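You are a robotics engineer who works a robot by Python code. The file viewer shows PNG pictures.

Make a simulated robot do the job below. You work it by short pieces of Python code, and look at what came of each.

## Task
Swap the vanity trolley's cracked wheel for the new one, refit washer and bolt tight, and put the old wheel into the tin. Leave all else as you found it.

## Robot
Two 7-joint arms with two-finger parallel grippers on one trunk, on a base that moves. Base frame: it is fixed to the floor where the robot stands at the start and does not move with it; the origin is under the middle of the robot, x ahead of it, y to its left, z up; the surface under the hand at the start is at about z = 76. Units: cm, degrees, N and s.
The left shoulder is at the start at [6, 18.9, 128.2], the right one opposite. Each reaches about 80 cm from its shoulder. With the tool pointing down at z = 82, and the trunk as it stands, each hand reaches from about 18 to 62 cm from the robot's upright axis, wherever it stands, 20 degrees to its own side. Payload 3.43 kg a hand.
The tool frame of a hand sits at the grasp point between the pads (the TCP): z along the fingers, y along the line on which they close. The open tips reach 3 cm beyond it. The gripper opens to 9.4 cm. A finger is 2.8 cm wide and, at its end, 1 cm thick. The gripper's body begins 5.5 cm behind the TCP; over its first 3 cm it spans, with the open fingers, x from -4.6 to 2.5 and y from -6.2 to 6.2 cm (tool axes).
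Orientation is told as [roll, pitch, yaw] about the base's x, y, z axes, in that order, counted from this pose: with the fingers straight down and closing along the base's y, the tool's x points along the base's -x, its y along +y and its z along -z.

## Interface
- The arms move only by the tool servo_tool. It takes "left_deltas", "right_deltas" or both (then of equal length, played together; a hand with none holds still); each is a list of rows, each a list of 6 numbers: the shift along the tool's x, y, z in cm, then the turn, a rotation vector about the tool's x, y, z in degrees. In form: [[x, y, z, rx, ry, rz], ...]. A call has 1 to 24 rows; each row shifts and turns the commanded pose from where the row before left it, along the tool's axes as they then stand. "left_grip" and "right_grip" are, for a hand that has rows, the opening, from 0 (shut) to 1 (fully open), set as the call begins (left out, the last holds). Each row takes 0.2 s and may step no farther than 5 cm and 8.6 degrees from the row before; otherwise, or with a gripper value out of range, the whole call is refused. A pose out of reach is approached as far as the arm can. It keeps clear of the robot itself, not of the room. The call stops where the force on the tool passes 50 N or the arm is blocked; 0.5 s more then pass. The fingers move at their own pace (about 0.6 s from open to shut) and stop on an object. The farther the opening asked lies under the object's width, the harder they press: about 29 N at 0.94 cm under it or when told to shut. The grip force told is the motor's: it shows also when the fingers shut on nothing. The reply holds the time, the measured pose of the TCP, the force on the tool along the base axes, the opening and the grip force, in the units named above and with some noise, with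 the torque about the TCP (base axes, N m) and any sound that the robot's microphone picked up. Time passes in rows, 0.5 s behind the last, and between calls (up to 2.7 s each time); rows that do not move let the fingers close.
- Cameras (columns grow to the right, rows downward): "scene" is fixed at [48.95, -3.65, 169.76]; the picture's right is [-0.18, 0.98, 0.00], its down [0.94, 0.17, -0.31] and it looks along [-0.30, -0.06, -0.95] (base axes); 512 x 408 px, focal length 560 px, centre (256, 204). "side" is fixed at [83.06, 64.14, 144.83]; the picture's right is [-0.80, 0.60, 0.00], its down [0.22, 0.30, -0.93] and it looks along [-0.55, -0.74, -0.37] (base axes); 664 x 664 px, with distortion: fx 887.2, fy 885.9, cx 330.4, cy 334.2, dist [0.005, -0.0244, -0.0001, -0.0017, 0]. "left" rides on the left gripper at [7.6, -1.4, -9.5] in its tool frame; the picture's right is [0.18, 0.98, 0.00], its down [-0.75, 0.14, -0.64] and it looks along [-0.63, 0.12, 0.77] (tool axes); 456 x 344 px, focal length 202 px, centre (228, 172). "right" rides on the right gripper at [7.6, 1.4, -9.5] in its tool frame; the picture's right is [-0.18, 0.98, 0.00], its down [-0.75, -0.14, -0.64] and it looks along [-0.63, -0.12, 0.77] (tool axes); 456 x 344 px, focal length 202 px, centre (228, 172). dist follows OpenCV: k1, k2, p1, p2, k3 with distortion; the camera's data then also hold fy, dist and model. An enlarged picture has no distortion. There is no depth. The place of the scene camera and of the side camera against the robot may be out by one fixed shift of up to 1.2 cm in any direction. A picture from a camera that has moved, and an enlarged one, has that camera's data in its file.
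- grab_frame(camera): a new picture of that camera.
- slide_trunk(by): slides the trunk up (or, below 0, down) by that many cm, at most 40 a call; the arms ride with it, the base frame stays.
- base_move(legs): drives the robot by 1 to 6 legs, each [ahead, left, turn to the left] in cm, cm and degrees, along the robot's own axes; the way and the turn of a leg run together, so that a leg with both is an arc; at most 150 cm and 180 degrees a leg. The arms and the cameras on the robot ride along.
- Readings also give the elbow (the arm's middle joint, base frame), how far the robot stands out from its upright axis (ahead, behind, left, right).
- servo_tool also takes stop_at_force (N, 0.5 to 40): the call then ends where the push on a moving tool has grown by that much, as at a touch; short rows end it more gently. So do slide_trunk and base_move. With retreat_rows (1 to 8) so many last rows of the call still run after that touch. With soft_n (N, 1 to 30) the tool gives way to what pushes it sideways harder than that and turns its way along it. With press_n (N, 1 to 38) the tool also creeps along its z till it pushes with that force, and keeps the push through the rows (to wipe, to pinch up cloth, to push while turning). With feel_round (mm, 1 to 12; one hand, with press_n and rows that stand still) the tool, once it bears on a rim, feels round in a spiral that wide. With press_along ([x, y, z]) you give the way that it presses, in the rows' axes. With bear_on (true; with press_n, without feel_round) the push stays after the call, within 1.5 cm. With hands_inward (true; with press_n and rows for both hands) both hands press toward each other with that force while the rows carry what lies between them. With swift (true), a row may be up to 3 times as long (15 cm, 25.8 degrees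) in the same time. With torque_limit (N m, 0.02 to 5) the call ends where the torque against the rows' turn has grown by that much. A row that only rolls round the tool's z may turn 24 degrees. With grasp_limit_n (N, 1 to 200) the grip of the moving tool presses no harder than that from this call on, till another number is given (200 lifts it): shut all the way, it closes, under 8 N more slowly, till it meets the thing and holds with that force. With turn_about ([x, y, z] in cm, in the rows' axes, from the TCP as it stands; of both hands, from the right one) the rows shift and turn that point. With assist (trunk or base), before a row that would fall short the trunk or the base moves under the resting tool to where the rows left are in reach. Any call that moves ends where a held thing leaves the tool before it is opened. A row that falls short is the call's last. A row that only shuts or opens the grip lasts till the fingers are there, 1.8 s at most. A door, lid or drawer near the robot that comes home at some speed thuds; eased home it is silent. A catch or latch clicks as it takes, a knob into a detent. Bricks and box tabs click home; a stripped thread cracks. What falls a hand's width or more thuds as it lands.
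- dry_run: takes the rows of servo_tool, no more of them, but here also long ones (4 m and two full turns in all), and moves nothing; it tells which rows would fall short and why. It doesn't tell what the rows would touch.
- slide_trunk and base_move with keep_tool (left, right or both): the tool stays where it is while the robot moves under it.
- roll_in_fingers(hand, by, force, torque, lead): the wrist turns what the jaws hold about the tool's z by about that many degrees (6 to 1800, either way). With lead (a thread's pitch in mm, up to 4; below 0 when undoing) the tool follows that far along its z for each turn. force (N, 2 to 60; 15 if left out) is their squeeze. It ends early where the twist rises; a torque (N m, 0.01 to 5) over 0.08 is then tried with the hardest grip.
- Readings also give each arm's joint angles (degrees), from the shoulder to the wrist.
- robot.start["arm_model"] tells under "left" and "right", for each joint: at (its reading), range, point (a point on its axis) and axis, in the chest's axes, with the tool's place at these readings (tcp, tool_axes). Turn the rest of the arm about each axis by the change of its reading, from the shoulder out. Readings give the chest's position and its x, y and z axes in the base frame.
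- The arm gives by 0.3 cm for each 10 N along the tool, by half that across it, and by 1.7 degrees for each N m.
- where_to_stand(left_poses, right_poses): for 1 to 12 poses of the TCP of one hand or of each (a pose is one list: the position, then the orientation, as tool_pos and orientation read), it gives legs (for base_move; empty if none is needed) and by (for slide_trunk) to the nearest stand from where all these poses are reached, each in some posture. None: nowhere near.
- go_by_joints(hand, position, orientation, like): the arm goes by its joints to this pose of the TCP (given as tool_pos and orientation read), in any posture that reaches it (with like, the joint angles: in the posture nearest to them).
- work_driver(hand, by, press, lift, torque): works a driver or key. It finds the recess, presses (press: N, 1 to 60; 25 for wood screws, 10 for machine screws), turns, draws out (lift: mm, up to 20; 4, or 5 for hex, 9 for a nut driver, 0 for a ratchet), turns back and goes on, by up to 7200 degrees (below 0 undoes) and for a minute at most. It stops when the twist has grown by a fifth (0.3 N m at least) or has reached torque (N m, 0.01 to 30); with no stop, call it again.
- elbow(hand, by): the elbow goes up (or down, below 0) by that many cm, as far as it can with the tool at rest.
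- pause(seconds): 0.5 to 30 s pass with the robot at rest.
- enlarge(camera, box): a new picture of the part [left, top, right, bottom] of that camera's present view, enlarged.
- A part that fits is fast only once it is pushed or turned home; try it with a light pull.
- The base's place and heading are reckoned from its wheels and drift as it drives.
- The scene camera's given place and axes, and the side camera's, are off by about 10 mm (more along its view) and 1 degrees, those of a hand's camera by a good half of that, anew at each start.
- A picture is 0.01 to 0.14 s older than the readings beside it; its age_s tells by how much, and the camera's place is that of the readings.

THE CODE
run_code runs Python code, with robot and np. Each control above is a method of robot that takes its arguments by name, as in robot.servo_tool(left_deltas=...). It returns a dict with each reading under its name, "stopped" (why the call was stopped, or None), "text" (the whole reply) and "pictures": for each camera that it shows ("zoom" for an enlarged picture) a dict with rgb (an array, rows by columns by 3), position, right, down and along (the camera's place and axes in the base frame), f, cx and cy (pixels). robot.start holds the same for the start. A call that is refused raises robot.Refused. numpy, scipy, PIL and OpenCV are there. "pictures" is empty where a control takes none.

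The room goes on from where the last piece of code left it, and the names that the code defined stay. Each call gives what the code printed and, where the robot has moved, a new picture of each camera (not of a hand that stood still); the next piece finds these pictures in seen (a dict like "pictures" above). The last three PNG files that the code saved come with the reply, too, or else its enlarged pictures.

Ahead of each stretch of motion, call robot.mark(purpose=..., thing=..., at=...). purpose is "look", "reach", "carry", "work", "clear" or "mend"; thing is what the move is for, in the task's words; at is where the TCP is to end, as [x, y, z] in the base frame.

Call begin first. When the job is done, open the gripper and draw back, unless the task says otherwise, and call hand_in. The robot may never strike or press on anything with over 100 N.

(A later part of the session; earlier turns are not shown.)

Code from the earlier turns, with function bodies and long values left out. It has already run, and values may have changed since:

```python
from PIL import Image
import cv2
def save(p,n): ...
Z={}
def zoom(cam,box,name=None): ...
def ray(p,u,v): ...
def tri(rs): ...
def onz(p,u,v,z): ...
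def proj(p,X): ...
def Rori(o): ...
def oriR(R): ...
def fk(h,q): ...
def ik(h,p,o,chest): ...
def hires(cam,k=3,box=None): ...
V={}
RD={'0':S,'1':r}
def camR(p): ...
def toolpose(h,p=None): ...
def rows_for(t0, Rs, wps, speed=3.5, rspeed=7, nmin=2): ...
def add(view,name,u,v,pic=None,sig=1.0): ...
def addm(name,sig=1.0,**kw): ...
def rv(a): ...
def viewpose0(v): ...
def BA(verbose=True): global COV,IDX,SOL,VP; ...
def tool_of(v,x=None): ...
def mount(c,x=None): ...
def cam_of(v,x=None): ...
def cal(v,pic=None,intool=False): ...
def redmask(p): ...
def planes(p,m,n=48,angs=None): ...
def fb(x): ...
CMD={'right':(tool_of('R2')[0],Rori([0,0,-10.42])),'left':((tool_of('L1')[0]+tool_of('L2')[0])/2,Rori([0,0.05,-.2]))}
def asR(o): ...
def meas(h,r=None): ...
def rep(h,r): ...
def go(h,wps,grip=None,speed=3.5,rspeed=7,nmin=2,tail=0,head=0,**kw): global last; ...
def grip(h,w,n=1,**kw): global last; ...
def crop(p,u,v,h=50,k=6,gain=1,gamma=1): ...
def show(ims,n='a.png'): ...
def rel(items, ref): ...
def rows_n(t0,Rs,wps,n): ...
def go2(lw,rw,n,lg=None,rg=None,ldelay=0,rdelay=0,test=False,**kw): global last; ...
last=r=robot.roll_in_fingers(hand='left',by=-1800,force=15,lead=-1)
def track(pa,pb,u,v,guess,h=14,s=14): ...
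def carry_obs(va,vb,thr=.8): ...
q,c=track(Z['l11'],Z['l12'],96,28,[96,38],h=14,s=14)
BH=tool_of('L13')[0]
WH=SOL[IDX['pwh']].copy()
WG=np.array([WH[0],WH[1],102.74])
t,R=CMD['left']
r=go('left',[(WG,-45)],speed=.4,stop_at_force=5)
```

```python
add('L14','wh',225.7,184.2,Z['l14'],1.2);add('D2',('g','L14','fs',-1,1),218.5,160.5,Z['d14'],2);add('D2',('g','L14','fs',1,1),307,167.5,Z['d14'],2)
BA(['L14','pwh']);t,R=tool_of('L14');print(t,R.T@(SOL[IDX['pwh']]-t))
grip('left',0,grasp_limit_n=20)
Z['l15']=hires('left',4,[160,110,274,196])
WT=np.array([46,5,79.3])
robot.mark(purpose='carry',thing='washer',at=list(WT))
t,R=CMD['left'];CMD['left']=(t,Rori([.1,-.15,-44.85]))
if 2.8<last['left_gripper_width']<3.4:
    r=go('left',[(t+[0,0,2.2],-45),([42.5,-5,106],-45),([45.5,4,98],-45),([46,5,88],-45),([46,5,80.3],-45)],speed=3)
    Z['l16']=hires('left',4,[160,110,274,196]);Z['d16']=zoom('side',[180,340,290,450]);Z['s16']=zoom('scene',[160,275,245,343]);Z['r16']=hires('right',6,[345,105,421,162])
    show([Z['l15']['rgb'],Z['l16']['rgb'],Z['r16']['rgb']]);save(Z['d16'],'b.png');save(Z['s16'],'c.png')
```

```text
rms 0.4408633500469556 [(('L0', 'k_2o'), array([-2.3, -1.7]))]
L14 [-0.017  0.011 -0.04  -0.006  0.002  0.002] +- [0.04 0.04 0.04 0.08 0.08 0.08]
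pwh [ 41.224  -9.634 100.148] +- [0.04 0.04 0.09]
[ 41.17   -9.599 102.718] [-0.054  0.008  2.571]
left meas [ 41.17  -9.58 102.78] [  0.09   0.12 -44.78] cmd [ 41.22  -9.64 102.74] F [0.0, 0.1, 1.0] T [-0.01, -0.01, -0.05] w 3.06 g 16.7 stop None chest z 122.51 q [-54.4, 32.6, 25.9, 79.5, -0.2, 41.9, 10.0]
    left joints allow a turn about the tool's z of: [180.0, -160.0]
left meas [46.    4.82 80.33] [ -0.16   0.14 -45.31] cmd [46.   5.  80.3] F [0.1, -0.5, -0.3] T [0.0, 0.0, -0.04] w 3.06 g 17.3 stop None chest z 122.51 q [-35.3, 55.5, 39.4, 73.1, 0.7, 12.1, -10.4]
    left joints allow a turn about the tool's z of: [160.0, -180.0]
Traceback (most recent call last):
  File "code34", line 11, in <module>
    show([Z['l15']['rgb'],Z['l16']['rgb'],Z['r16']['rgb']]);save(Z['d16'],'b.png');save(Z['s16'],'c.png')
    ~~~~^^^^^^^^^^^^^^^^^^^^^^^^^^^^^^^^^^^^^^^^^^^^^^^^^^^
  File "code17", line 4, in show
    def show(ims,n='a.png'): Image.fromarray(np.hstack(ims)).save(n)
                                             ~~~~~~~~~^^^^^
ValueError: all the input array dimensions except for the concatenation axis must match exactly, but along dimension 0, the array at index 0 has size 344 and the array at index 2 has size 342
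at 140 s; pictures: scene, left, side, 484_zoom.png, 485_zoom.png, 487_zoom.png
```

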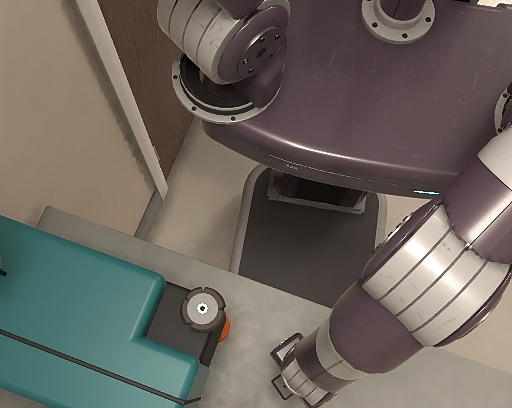

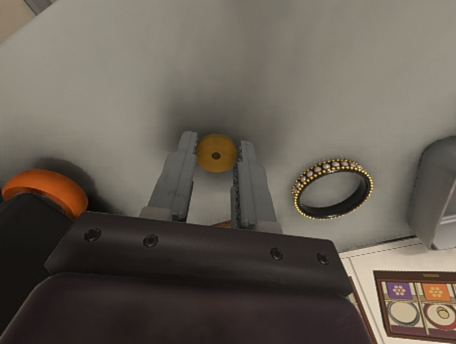

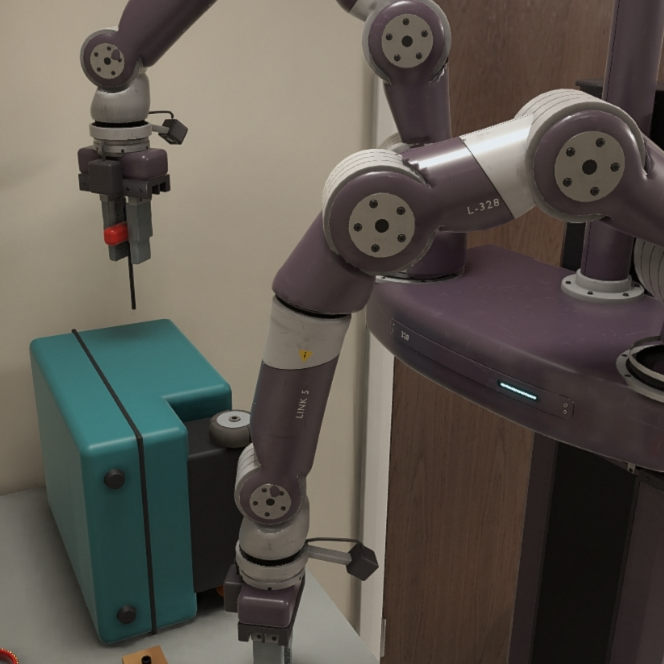

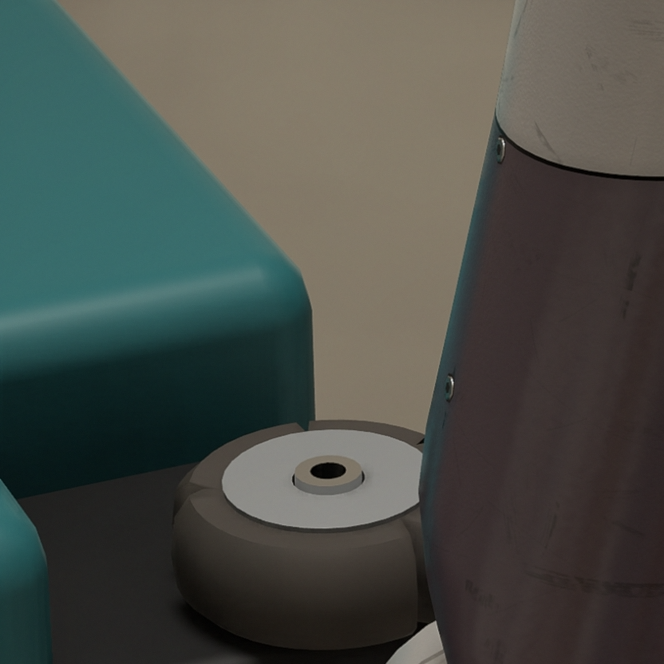

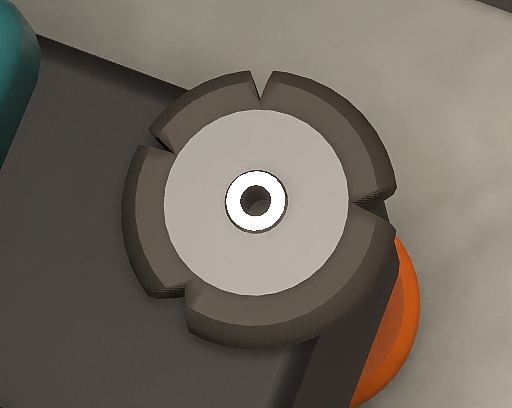

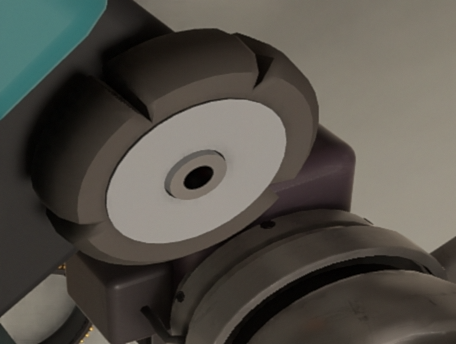

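```python
def show(ims,n='a.png'):
    ims=[i['rgb'] if isinstance(i,dict) else i for i in ims];h=max(i.shape[0] for i in ims)
    Image.fromarray(np.hstack([np.pad(i,((0,h-i.shape[0]),(0,0),(0,0))) for i in ims])).save(n)
r=go('left',[([46,5,79.1],-45)],speed=.25,stop_at_force=3)
Z['l17']=hires('left',4,[160,110,274,196])
show([Z['l15'],Z['l16'],Z['l17']])
```

```text
left meas [46.01  5.06 79.03] [ -0.14   0.18 -45.29] cmd [46.   5.  79.1] F [1.0, -0.5, 0.0] T [-0.02, -0.04, 0.01] w 3.06 g 16.9 stop None chest z 122.51 q [-35.1, 58.0, 39.2, 71.3, 0.7, 11.6, -10.6]
    left joints allow a turn about the tool's z of: [160.0, -180.0]
at 142 s; pictures: scene, left, side, a.png
```

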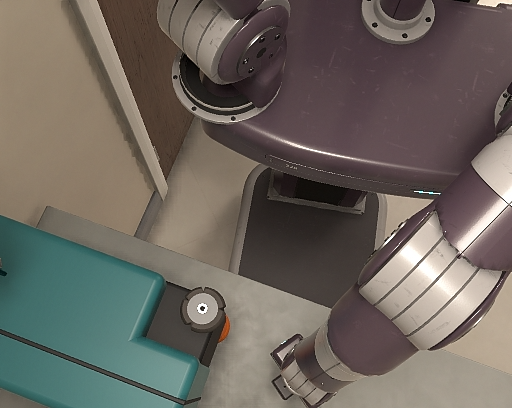

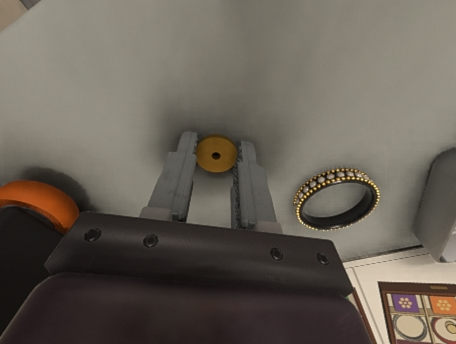

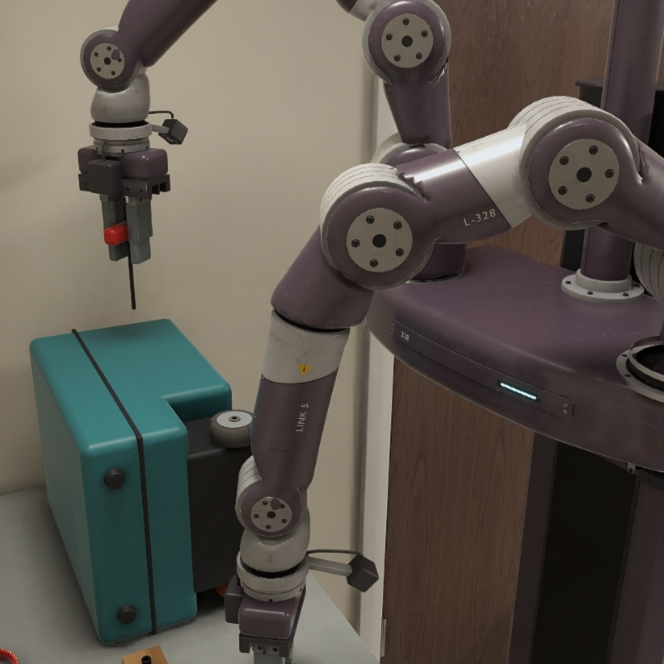

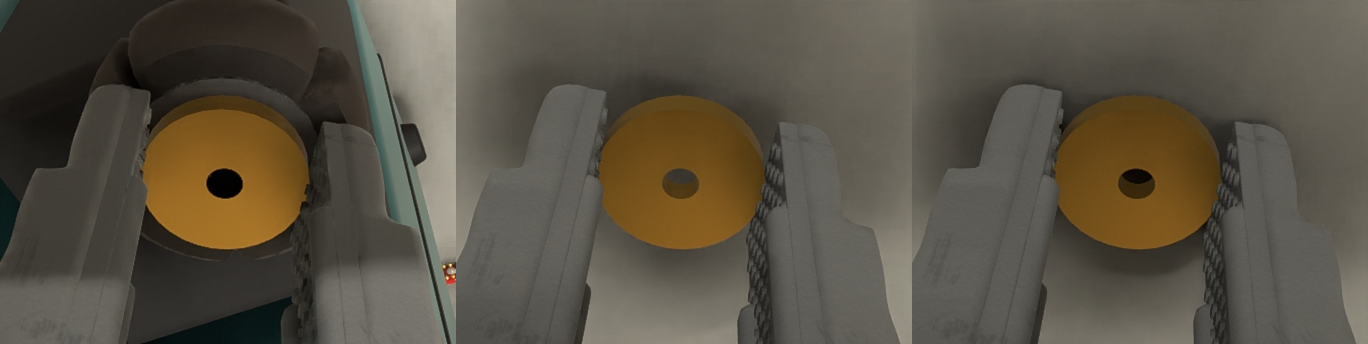

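```python
r=go('left',[([46,5,78.5],-45)],speed=.15,stop_at_force=3)
Z['l17']=hires('left',4,[160,110,274,196])
show([Z['l16'],Z['l17']])
```

```text
left meas [46.05  5.09 78.99] [ -0.2    0.19 -45.29] cmd [46.05  5.09 78.99] F [0.5, -0.6, -1.0] T [-0.03, 0.02, -0.03] w 3.06 g 17.0 stop stopped in row 3 (left hand): the force on the tool changed by as much as was asked; the commanded pose now lies on the row's line, as far along as the tool got chest z 122.5 q [-35.1, 58.1, 39.2, 71.2, 0.7, 11.6, -10.7]
    left joints allow a turn about the tool's z of: [160.0, -180.0]
    stopped in row 3 (left hand): the force on the tool changed by as much as was asked; the commanded pose now lies on the row's line, as far along as the tool got
at 143 s; pictures: scene, side, a.png
```

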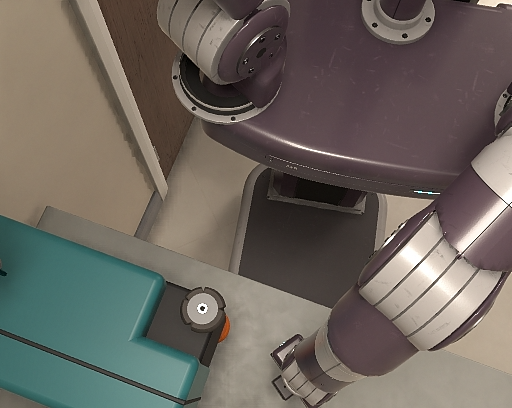

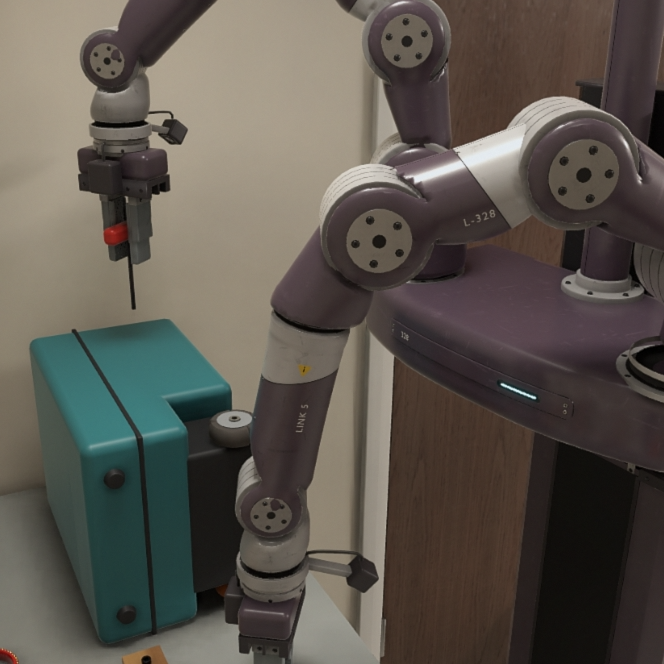

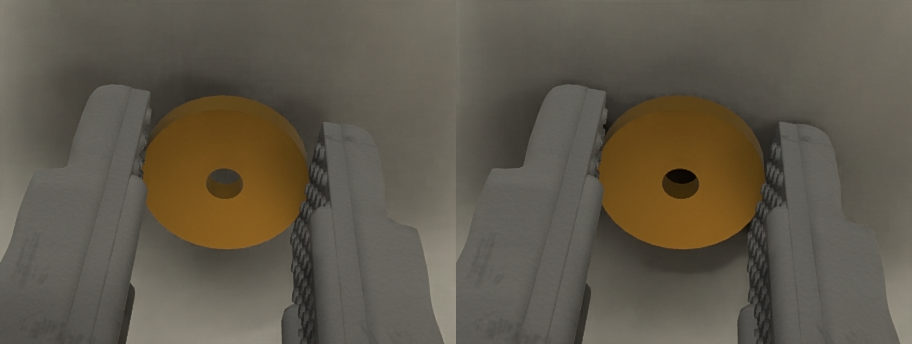

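```python
WT=meas('left')[0];print(WT)
add('D2','ax',328.5,470.8,Z['d16'],1.5);add('S2','ax',256,200.8,Z['s16'],1.5)
def blob(p,u,v,h=25,thr=None):
    g=cv2.GaussianBlur(p['rgb'].astype(np.float32).mean(2),(0,0),.8)[int(v-h):int(v+h),int(u-h):int(u+h)]
    thr=thr or (g[h-2:h+3,h-2:h+3].mean()+np.median(g))/2
    n,l=cv2.connectedComponents((g<thr).astype(np.uint8));ys,xs=np.nonzero(l==l[h,h]);return np.array([xs.mean()+int(u-h)+.5,ys.mean()+int(v-h)+.5])
q=blob(Z['r16'],199,177);print(q,blob(Z['d16'],328,470));add('R6','ax',*q,Z['r16'],2)
BA(['pax','pwh','pbolt','pneww']);AX=SOL[IDX['pax']].copy()
robot.mark(purpose='clear',thing='washer',at=[46,5,84])
grip('left',7.2)
robot.mark(purpose='reach',thing='cracked wheel',at=[AX[0],AX[1],100.8])
CMD['left']=(WT,Rori([-.15,.15,-45.25]))
r=go('left',[([46,5,86],-45),([45.5,3.5,100],-48),([42.5,-5.5,106],-53),([AX[0],AX[1],104.2],-55),([AX[0],AX[1],100.8],-55)],speed=2.8)
RD['18']=r;V['L18']=hires('left')
Z['d18']=zoom('side',[180,350,290,460]);Z['l18']=hires('left',4,[160,110,274,196])
show([Z['d18'],Z['l18']])
```

```text
[46.054  5.085 78.986]
[198.358 176.669] [328.163 470.864]
rms 0.440654481889944 [(('L0', 'k_2o'), array([-2.3, -1.7]))]
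pax [41.151 -9.694 99.641] +- [0.04 0.04 0.09]
pbolt [ 41.15   -9.686 100.699] +- [0.03 0.03 0.09]
pneww [64.532 38.778 78.002] +- [0.13 0.16 0.21]
pwh [ 41.218  -9.64  100.143] +- [0.03 0.04 0.09]
left meas [46.06  4.98 79.01] [ -0.16   0.22 -45.28] cmd [46.05  5.09 78.99] F [0.0, -0.5, 0.0] T [-0.02, -0.02, -0.01] w 7.19 g 0.1 stop None chest z 122.51 q [-35.0, 58.1, 39.0, 71.1, 0.6, 11.9, -10.7]
    left joints allow a turn about the tool's z of: [160.0, -180.0]
left meas [ 41.02  -9.85 100.65] [  0.18   0.1  -54.7 ] cmd [ 41.15  -9.69 100.8 ] F [0.5, 0.6, 0.3] T [-0.05, 0.02, -0.01] w 7.19 g 0.0 stop None chest z 122.51 q [-54.6, 34.8, 27.0, 78.5, -0.2, 39.6, 0.4]
    left joints allow a turn about the tool's z of: [170.0, -170.0]
at 148 s; pictures: scene, left, side, a.png
```

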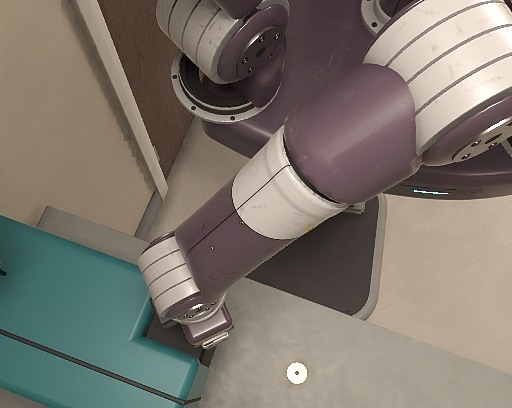

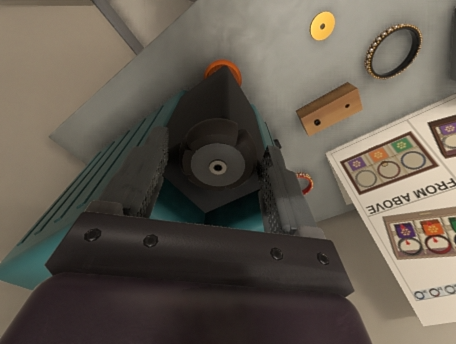

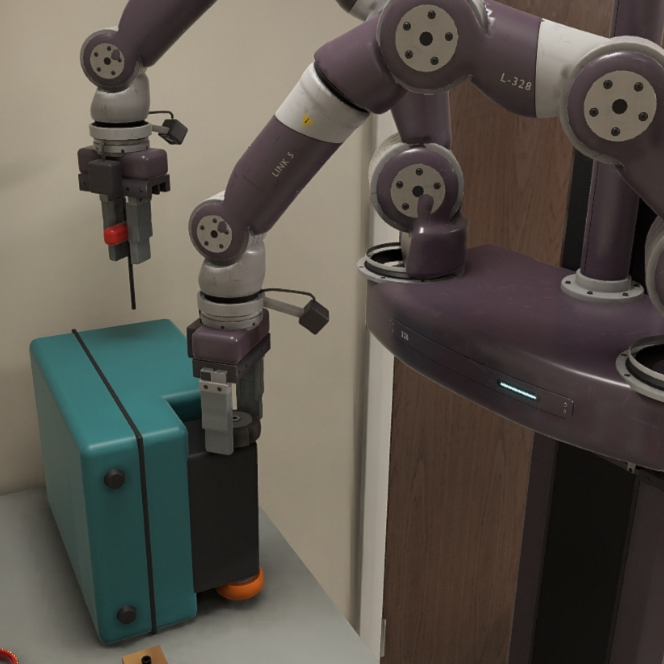

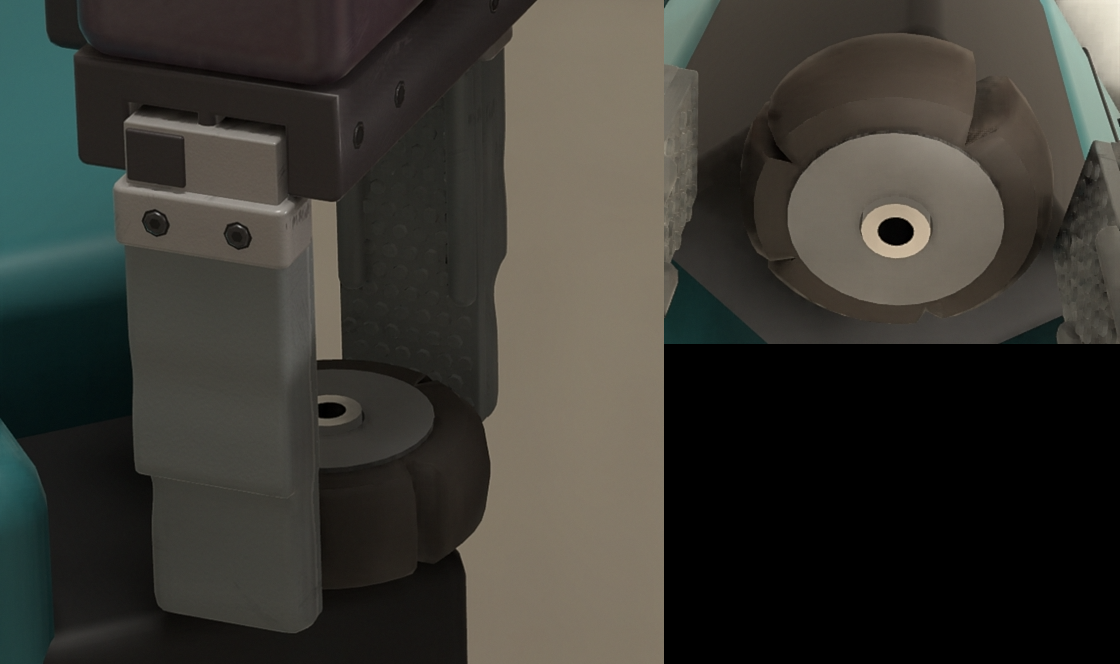

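```python
q=blob(Z['l18'],232,231,h=24,thr=80);print(q);add('L18','ax',*q,Z['l18'],1)
add('D2',('g','L18','fs',-1,1),155.5,223,Z['d18'],2);add('D2',('g','L18','fs',1,1),238.5,236.5,Z['d18'],2)
print(carry_obs('L6','L18'))
BA(['L18','pax']);AX=SOL[IDX['pax']].copy();t,R=tool_of('L18');print(t,oriR(R),R.T@(AX-t))
C=[tri([ray(cal('L1'),*a),ray(cal('R5'),*b)]) for a,b in zip([(699,336),(833,388),(780,478),(654,432)],[(1108,335),(1302,345),(1210,475),(1043,470)])]
for c in C: print(c)
TIN=np.mean([c[0] for c in C],0);print(TIN)
print('orange box',tri([ray(cal('R5'),1329,488),ray(cal('R6'),1166,657)]),[onz(cal('R5'),u,v,79) for u,v in [(1285,482),(1335,458),(1322,514)]])
print('green box',[onz(cal('L1'),u,v,79) for u,v in [(915,462),(964,445),(975,471),(926,489)]],SOL[IDX['pgreen']],SOL[IDX['pk_b']],SOL[IDX['pk_3o']],SOL[IDX['pk_dot']])
```

```text
[231.836 231.439]
9
rms 0.4562996402250219 [(('L0', 'k_2o'), array([-2.3, -1.7]))]
L18 [ 0.01   0.028  0.045  0.014 -0.043  0.028] +- [0.03 0.04 0.04 0.07 0.06 0.07]
pax [41.153 -9.689 99.645] +- [0.03 0.04 0.09]
[ 41.033  -9.82  100.696] [  0.223   0.085 -54.675] [0.036 0.17  1.051]
(array([56.286, 19.29 , 78.471]), [0.08, 0.08])
(array([58.665, 32.756, 79.223]), [0.03, 0.03])
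(array([69.708, 30.76 , 79.404]), [0.06, 0.06])
(array([66.691, 16.725, 79.63 ]), [0.23, 0.23])
[62.838 24.883 79.182]
orange box (array([72.022, 40.479, 80.035]), [0.1, 0.1]) [array([71.883, 37.799, 79.   ]), array([69.832, 40.685, 79.   ]), array([76.221, 42.813, 79.   ])]
green box [array([65.293, 44.155, 79.   ]), array([62.393, 48.187, 79.   ]), array([65.175, 50.872, 79.   ]), array([68.36 , 46.822, 79.   ])] [64.792 47.008 79.928] [73.321 36.402 76.64 ] [74.193 29.008 80.29 ] [77.364 22.941 87.217]
at 148 s; pictures: none, as the robot has not moved
```

```python
t,R=CMD['left']
r=go('left',[(t+R@np.array([0,.08,0]),R)],grip=0,grasp_limit_n=200,tail=3)
RD['19']=r;V['L19']=robot.grab_frame(camera='left')['pictures']['left'];Z['l19']=hires('left',4,[160,110,274,196]);Z['d19']=zoom('side',[180,350,290,460])
robot.mark(purpose='carry',thing='old wheel',at=[62.4,25,79.4])
t,R=CMD['left'];WHL=t.copy()
r=go('left',[(t+[0,0,3.6],R)],speed=.7,stop_at_force=15)
RD['20']=r;V['L20']=robot.grab_frame(camera='left')['pictures']['left'];Z['l20']=hires('left',4,[160,110,274,196]);Z['d20']=zoom('side',[180,350,290,460])
show([Z['d19'],Z['d20']]);show([Z['l19'],Z['l20']],'b.png')
```

```text
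left meas [ 41.1   -9.78 100.76] [ -0.02  -0.07 -54.68] cmd [ 41.22  -9.65 100.8 ] F [2.1, 0.9, 0.8] T [0.06, 0.0, -0.01] w 5.53 g 28.7 stop None chest z 122.51 q [-54.5, 34.6, 27.1, 78.8, 0.0, 39.3, 0.0]
    left joints allow a turn about the tool's z of: [170.0, -170.0]
left meas [ 41.12  -9.66 104.3 ] [ -0.07  -0.18 -54.7 ] cmd [ 41.22  -9.65 104.4 ] F [0.6, 0.3, -0.1] T [0.01, 0.01, 0.0] w 5.53 g 29.3 stop None chest z 122.51 q [-54.5, 30.8, 25.3, 79.9, 0.1, 43.7, 0.0]
    left joints allow a turn about the tool's z of: [170.0, -170.0]
at 151 s; pictures: scene, left, side, a.png, b.png
```

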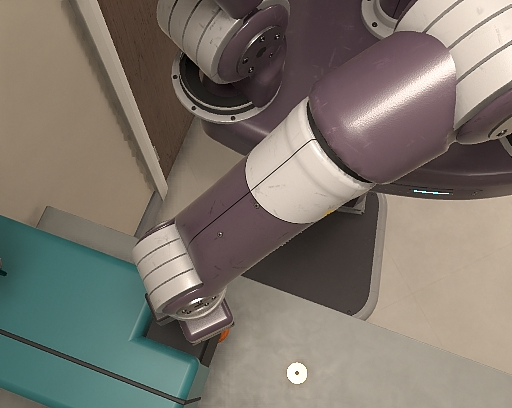

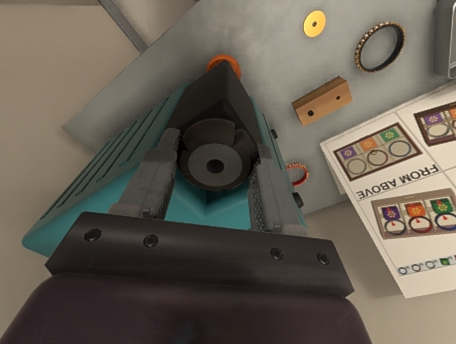

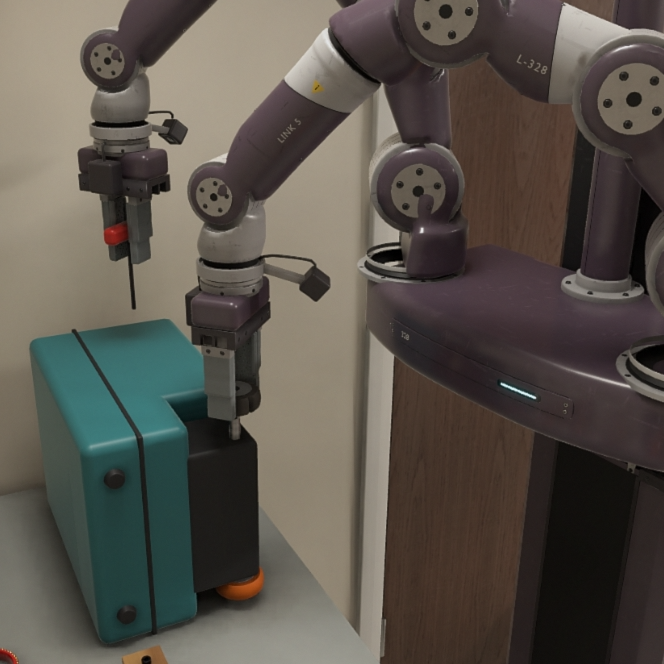

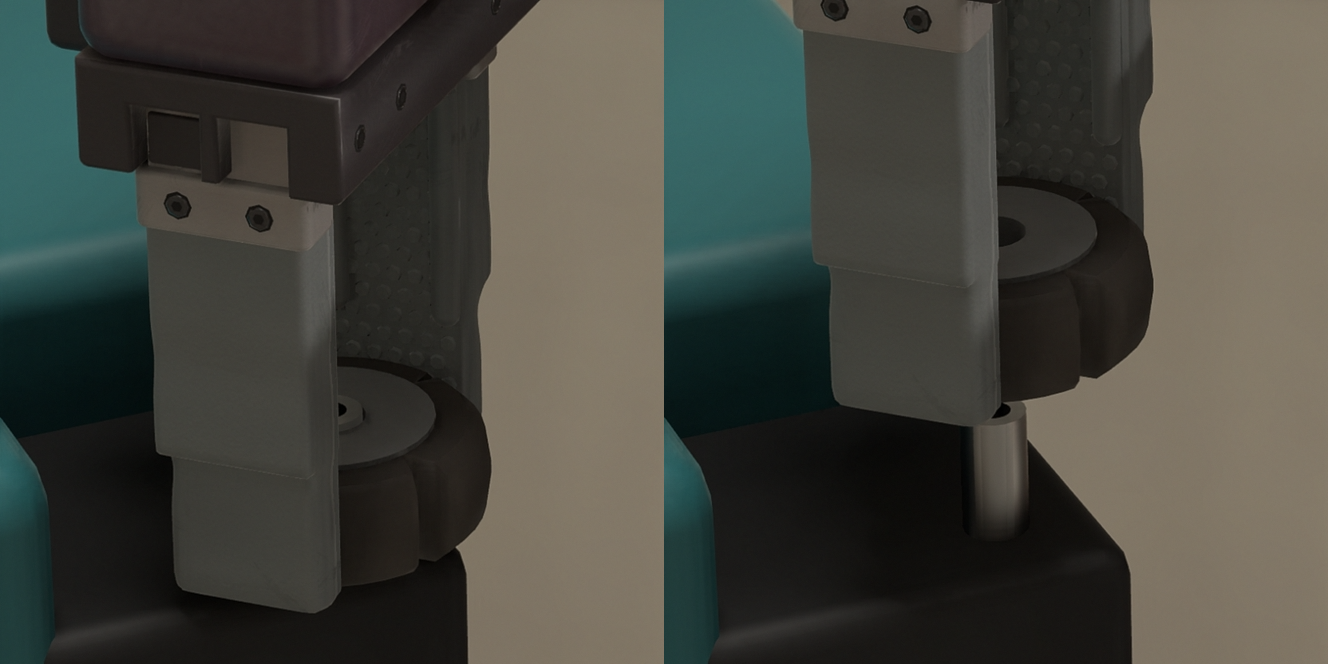

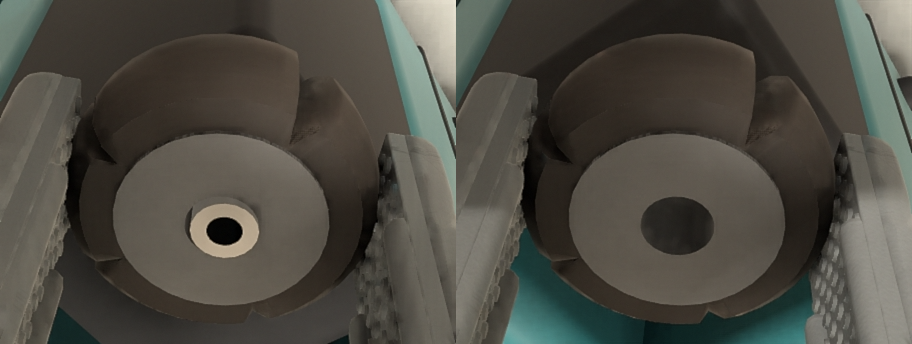

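```python
r=go('left',[([44,-2,106],-45),([58,20,96],-5),([62.3,25,87],5),([62.3,25,80.5],5)],speed=3.8)
r=go('left',[([62.3,25,78.9],5)],speed=.25,stop_at_force=3)
RD['21']=r;V['L21']=hires('left');Z['d21']=zoom('side',[180,350,290,460]);Z['s21']=zoom('scene',[160,275,245,343])
save(V['L21'],'a.png');show([Z['d21'],Z['s21']],'b.png')
```

```text
left meas [62.28 25.08 80.53] [-0.02  0.02  5.08] cmd [62.3 25.  80.5] F [-0.8, 0.1, -1.1] T [-0.01, 0.02, 0.02] w 5.53 g 29.0 stop None chest z 122.44 q [-1.8, 70.0, 25.7, 54.5, 0.1, 29.7, 7.1]
    left joints allow a turn about the tool's z of: [180.0, -160.0]
left meas [62.14 25.07 79.73] [-0.04 -0.    5.12] cmd [62.14 25.07 79.73] F [0.5, 0.7, -0.3] T [0.0, 0.0, -0.01] w 5.53 g 28.9 stop stopped in row 6 (left hand): the force on the tool changed by as much as was asked; the commanded pose now lies on the row's line, as far along as the tool got chest z 122.43 q [-1.9, 71.5, 25.4, 53.4, 0.1, 29.6, 7.1]
    left joints allow a turn about the tool's z of: [180.0, -160.0]
    stopped in row 6 (left hand): the force on the tool changed by as much as was asked; the commanded pose now lies on the row's line, as far along as the tool got
at 157 s; pictures: scene, left, side, a.png, b.png
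```

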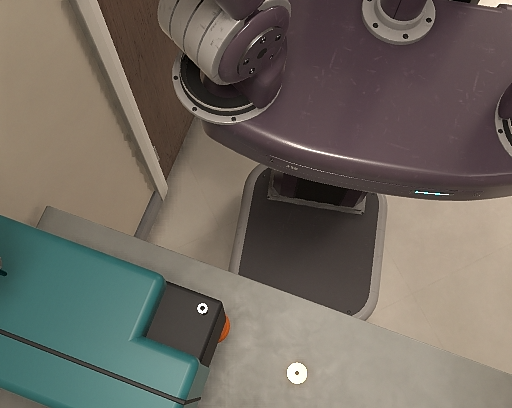

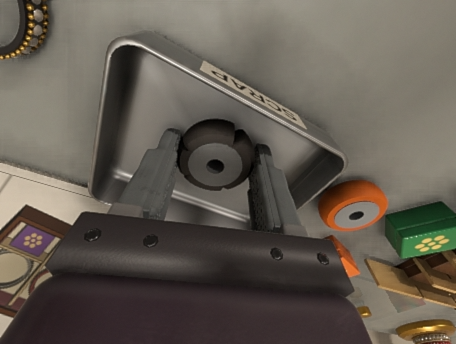

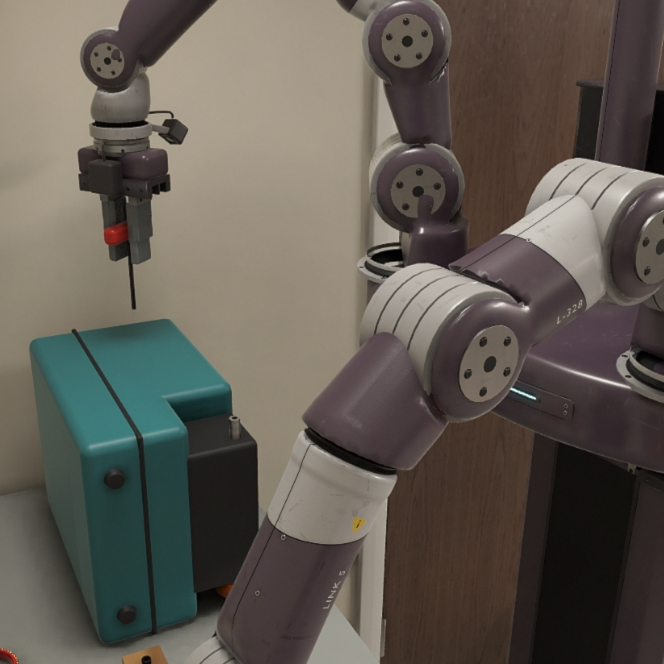

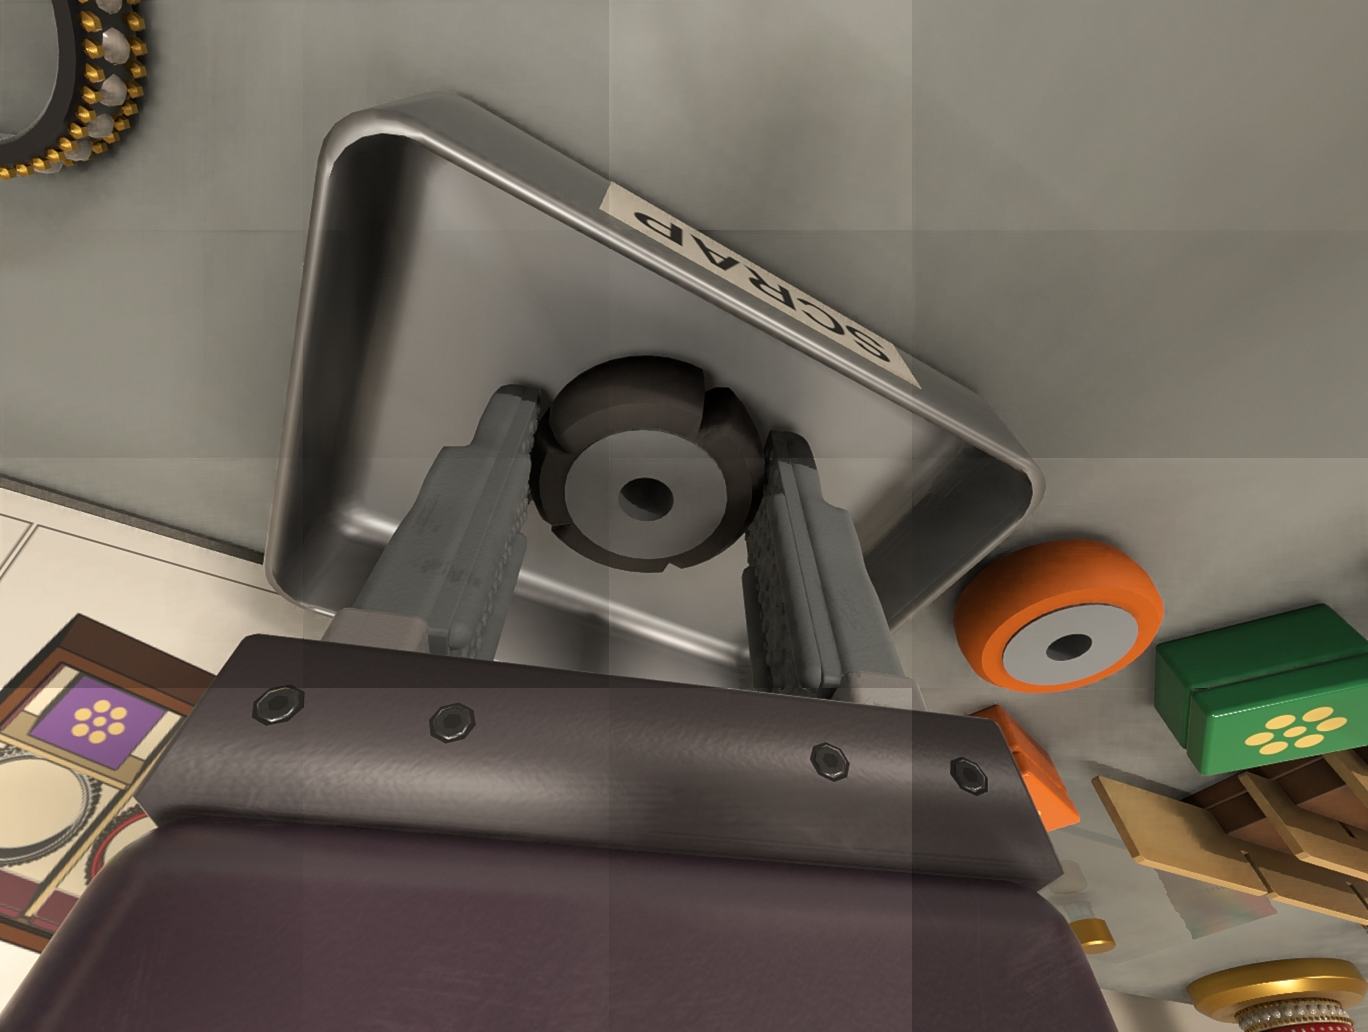

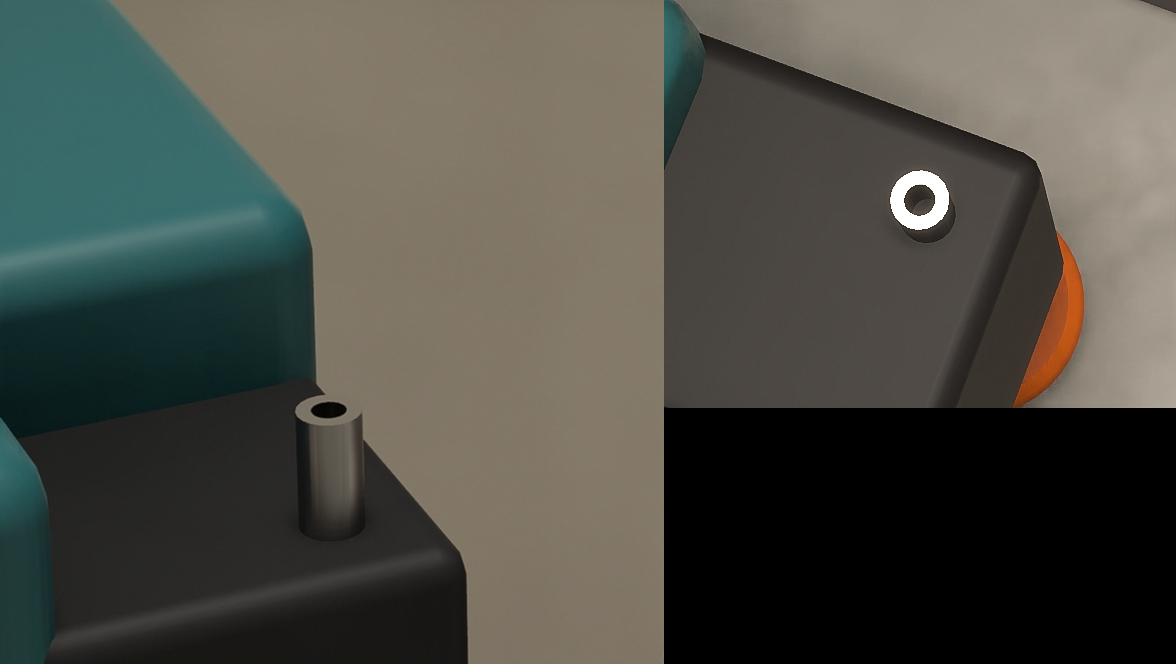

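```python
addm('neww',L21=(1069,647));addm('green',L21=(1296,731));addm('k_2p',L21=(99,721))
BA(['L21','pneww','pgreen']);NW=SOL[IDX['pneww']].copy()
p=cal('L21');print('green',[onz(p,*a) for a in [(1155,645,75.9),(1157,700,75.9),(1327,603,75.9),(1203,775,79.9)]],'orange',[onz(p,*a) for a in [(997,705,75.9),(1079,822,79.9)]],'tin',[onz(p,*a) for a in [(1035,510,79.4),(893,630,79.4)]])
for yw in (35,42,50):
    R=asR(yw);print(yw,[np.round((NW+R@np.array([a,b,0]))[:2],1) for a in (-1.6,1.6) for b in (-5.2,5.2)])
robot.mark(purpose='clear',thing='old wheel',at=[62.2,25,86])
grip('left',6.9)
t,R=CMD['left']
robot.mark(purpose='reach',thing='new wheel',at=[NW[0],NW[1],79.35])
r=go('left',[(t+[0,0,5.5],5),([63.2,31.5,87.5],24),([NW[0],NW[1],84.5],42)],speed=2.8)
RD['22']=r;V['L22']=hires('left');save(V['L22'],'a.png')
```

```text
rms 0.46126681961207494 [(('L0', 'k_2o'), array([-2.3, -1.4]))]
L21 [ 0.064 -0.024 -0.019  0.004  0.001 -0.025] +- [0.05 0.06 0.06 0.08 0.08 0.07]
pgreen [65.303 47.688 78.917] +- [0.1  0.15 0.14]
pneww [64.447 38.744 78.097] +- [0.11 0.14 0.16]
green [array([65.529, 44.493, 75.9  ]), array([68.297, 47.121, 75.9  ]), array([62.111, 48.375, 75.9  ]), array([67.072, 44.862, 79.9  ])] orange [array([70.346, 41.27 , 75.9  ]), array([71.022, 43.273, 79.9  ])] tin [array([59.436, 33.16 , 79.4  ]), array([63.913, 32.137, 79.4  ])]
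35 [array([68.7, 35.4]), array([62.8, 43.9]), array([66.1, 33.6]), array([60.2, 42.1])]
42 [array([69.1, 36. ]), array([62.2, 43.7]), array([66.7, 33.8]), array([59.8, 41.5])]
50 [array([69.5, 36.6]), array([61.5, 43.3]), array([67.4, 34.2]), array([59.4, 40.9])]
left meas [62.23 24.95 79.74] [0.04 0.03 5.13] cmd [62.14 25.07 79.73] F [-0.8, 0.7, -0.2] T [0.01, 0.02, 0.02] w 6.91 g 0.0 stop None chest z 122.44 q [-2.0, 71.5, 25.3, 53.4, 0.1, 29.7, 7.3]
    left joints allow a turn about the tool's z of: [180.0, -160.0]
left meas [64.45 38.63 84.61] [ 0.02 -0.18 42.1 ] cmd [64.45 38.74 84.5 ] F [-0.4, 0.7, -0.2] T [0.02, -0.01, -0.02] w 6.91 g 0.0 stop None chest z 122.44 q [13.7, 70.1, 20.7, 50.7, -0.1, 38.4, 28.7]
    left joints allow a turn about the tool's z of: [200.0, -140.0]
at 160 s; pictures: scene, left, side, a.png
```

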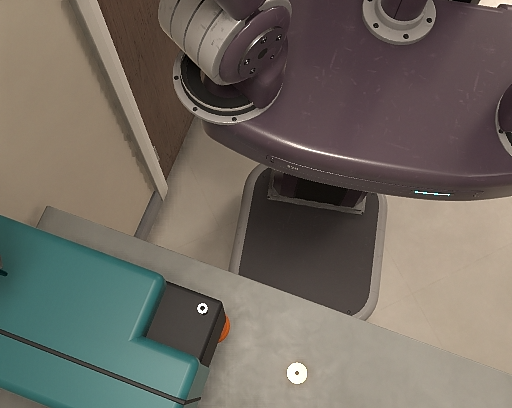

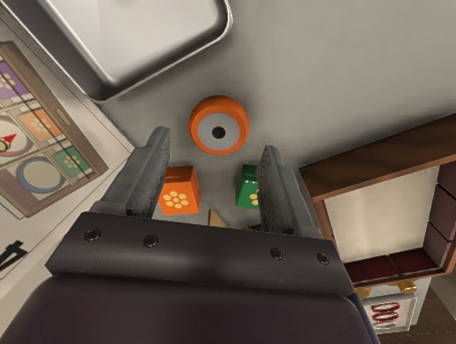

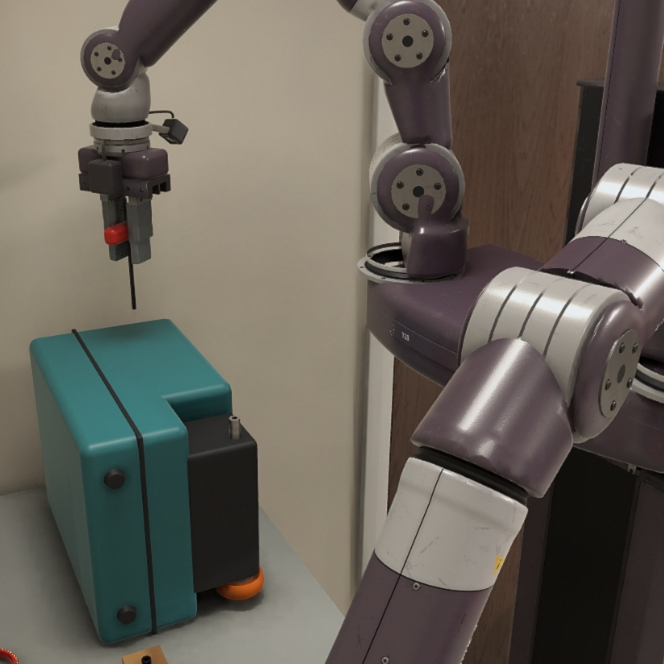

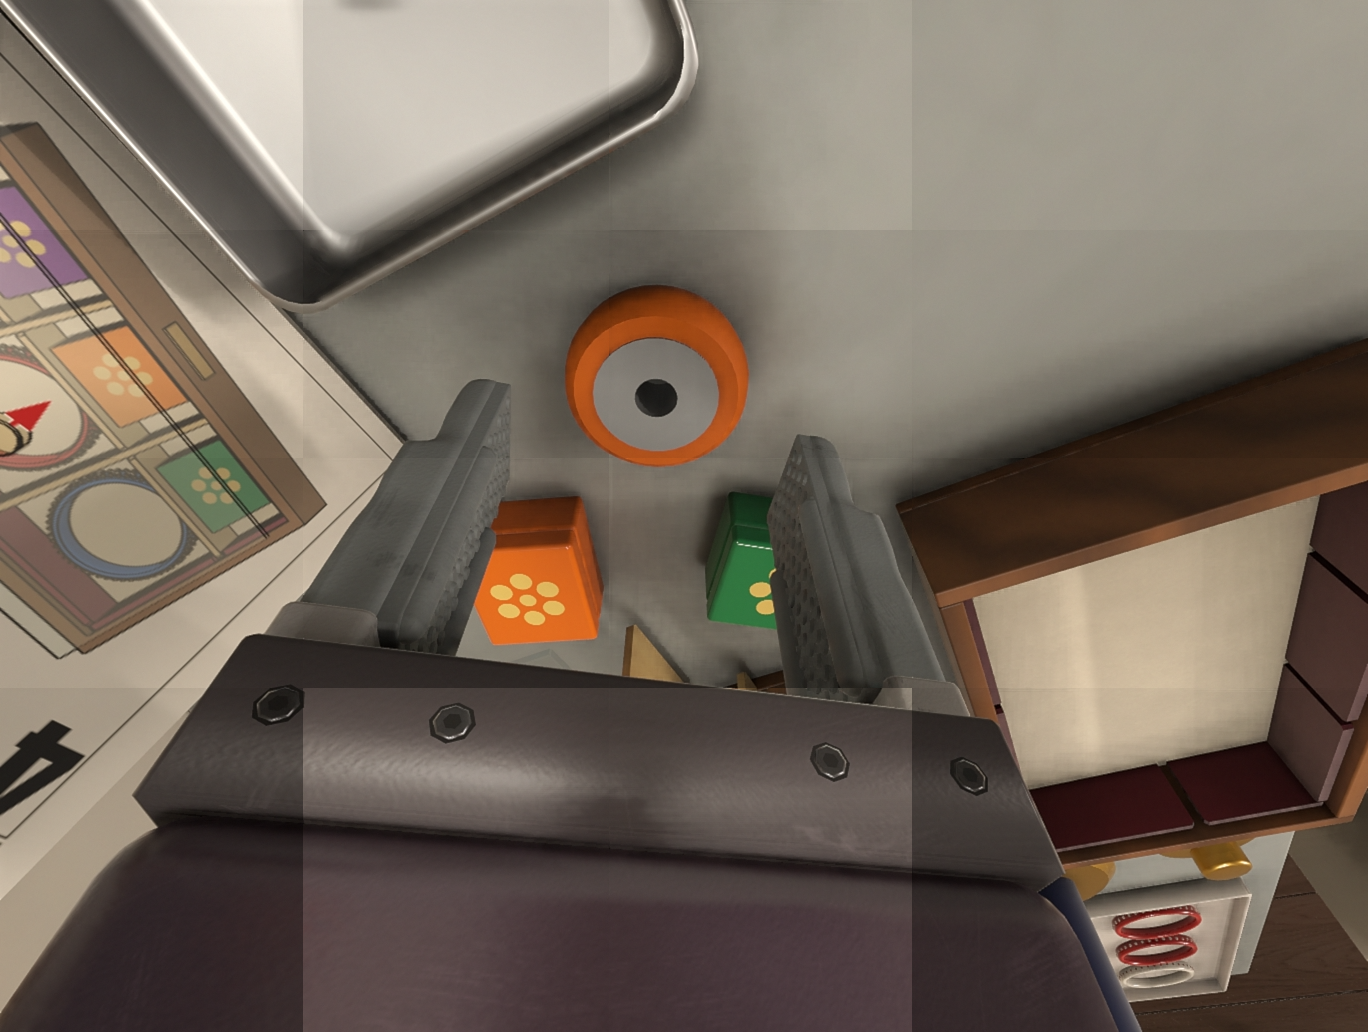

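```python
addm('neww',L22=(656,398));addm('k_3o',L22=(123,373))
BA(['L22','pneww']);NW=onz(cal('L22'),656.5,398.5,78.02);print(NW)
r=go('left',[([NW[0],NW[1],81.5],42),([NW[0],NW[1],79.35],42)],speed=1.4)
Z['l23']=hires('left',4,[160,110,274,196])
r=grip('left',0)
Z['l24']=hires('left',4,[160,110,274,196])
show([Z['l20'],Z['l23'],Z['l24']])
```

```text
rms 0.4612261161360786 [(('L0', 'k_2o'), array([-2.3, -1.4]))]
L22 [-0.042 -0.029 -0.027 -0.001  0.008 -0.007] +- [0.05 0.06 0.06 0.08 0.08 0.08]
pneww [64.517 38.826 78.05 ] +- [0.08 0.09 0.14]
[64.534 38.841 78.02 ]
left meas [64.46 38.77 79.35] [ 0.   -0.19 42.13] cmd [64.53 38.84 79.35] F [0.3, -0.7, 0.0] T [0.01, -0.02, -0.04] w 6.91 g 0.0 stop None chest z 122.44 q [13.9, 81.2, 17.6, 42.8, -0.2, 38.2, 28.6]
    left joints allow a turn about the tool's z of: [200.0, -140.0]
left meas [64.44 38.73 79.35] [ 0.12 -0.1  42.14] cmd [64.53 38.84 79.35] F [-0.5, 0.0, -0.4] T [0.01, -0.03, -0.02] w 5.64 g 29.1 stop None chest z 122.44 q [13.9, 81.2, 17.6, 42.7, -0.3, 38.4, 28.7]
    left joints allow a turn about the tool's z of: [200.0, -140.0]
at 163 s; pictures: scene, left, side, a.png
```

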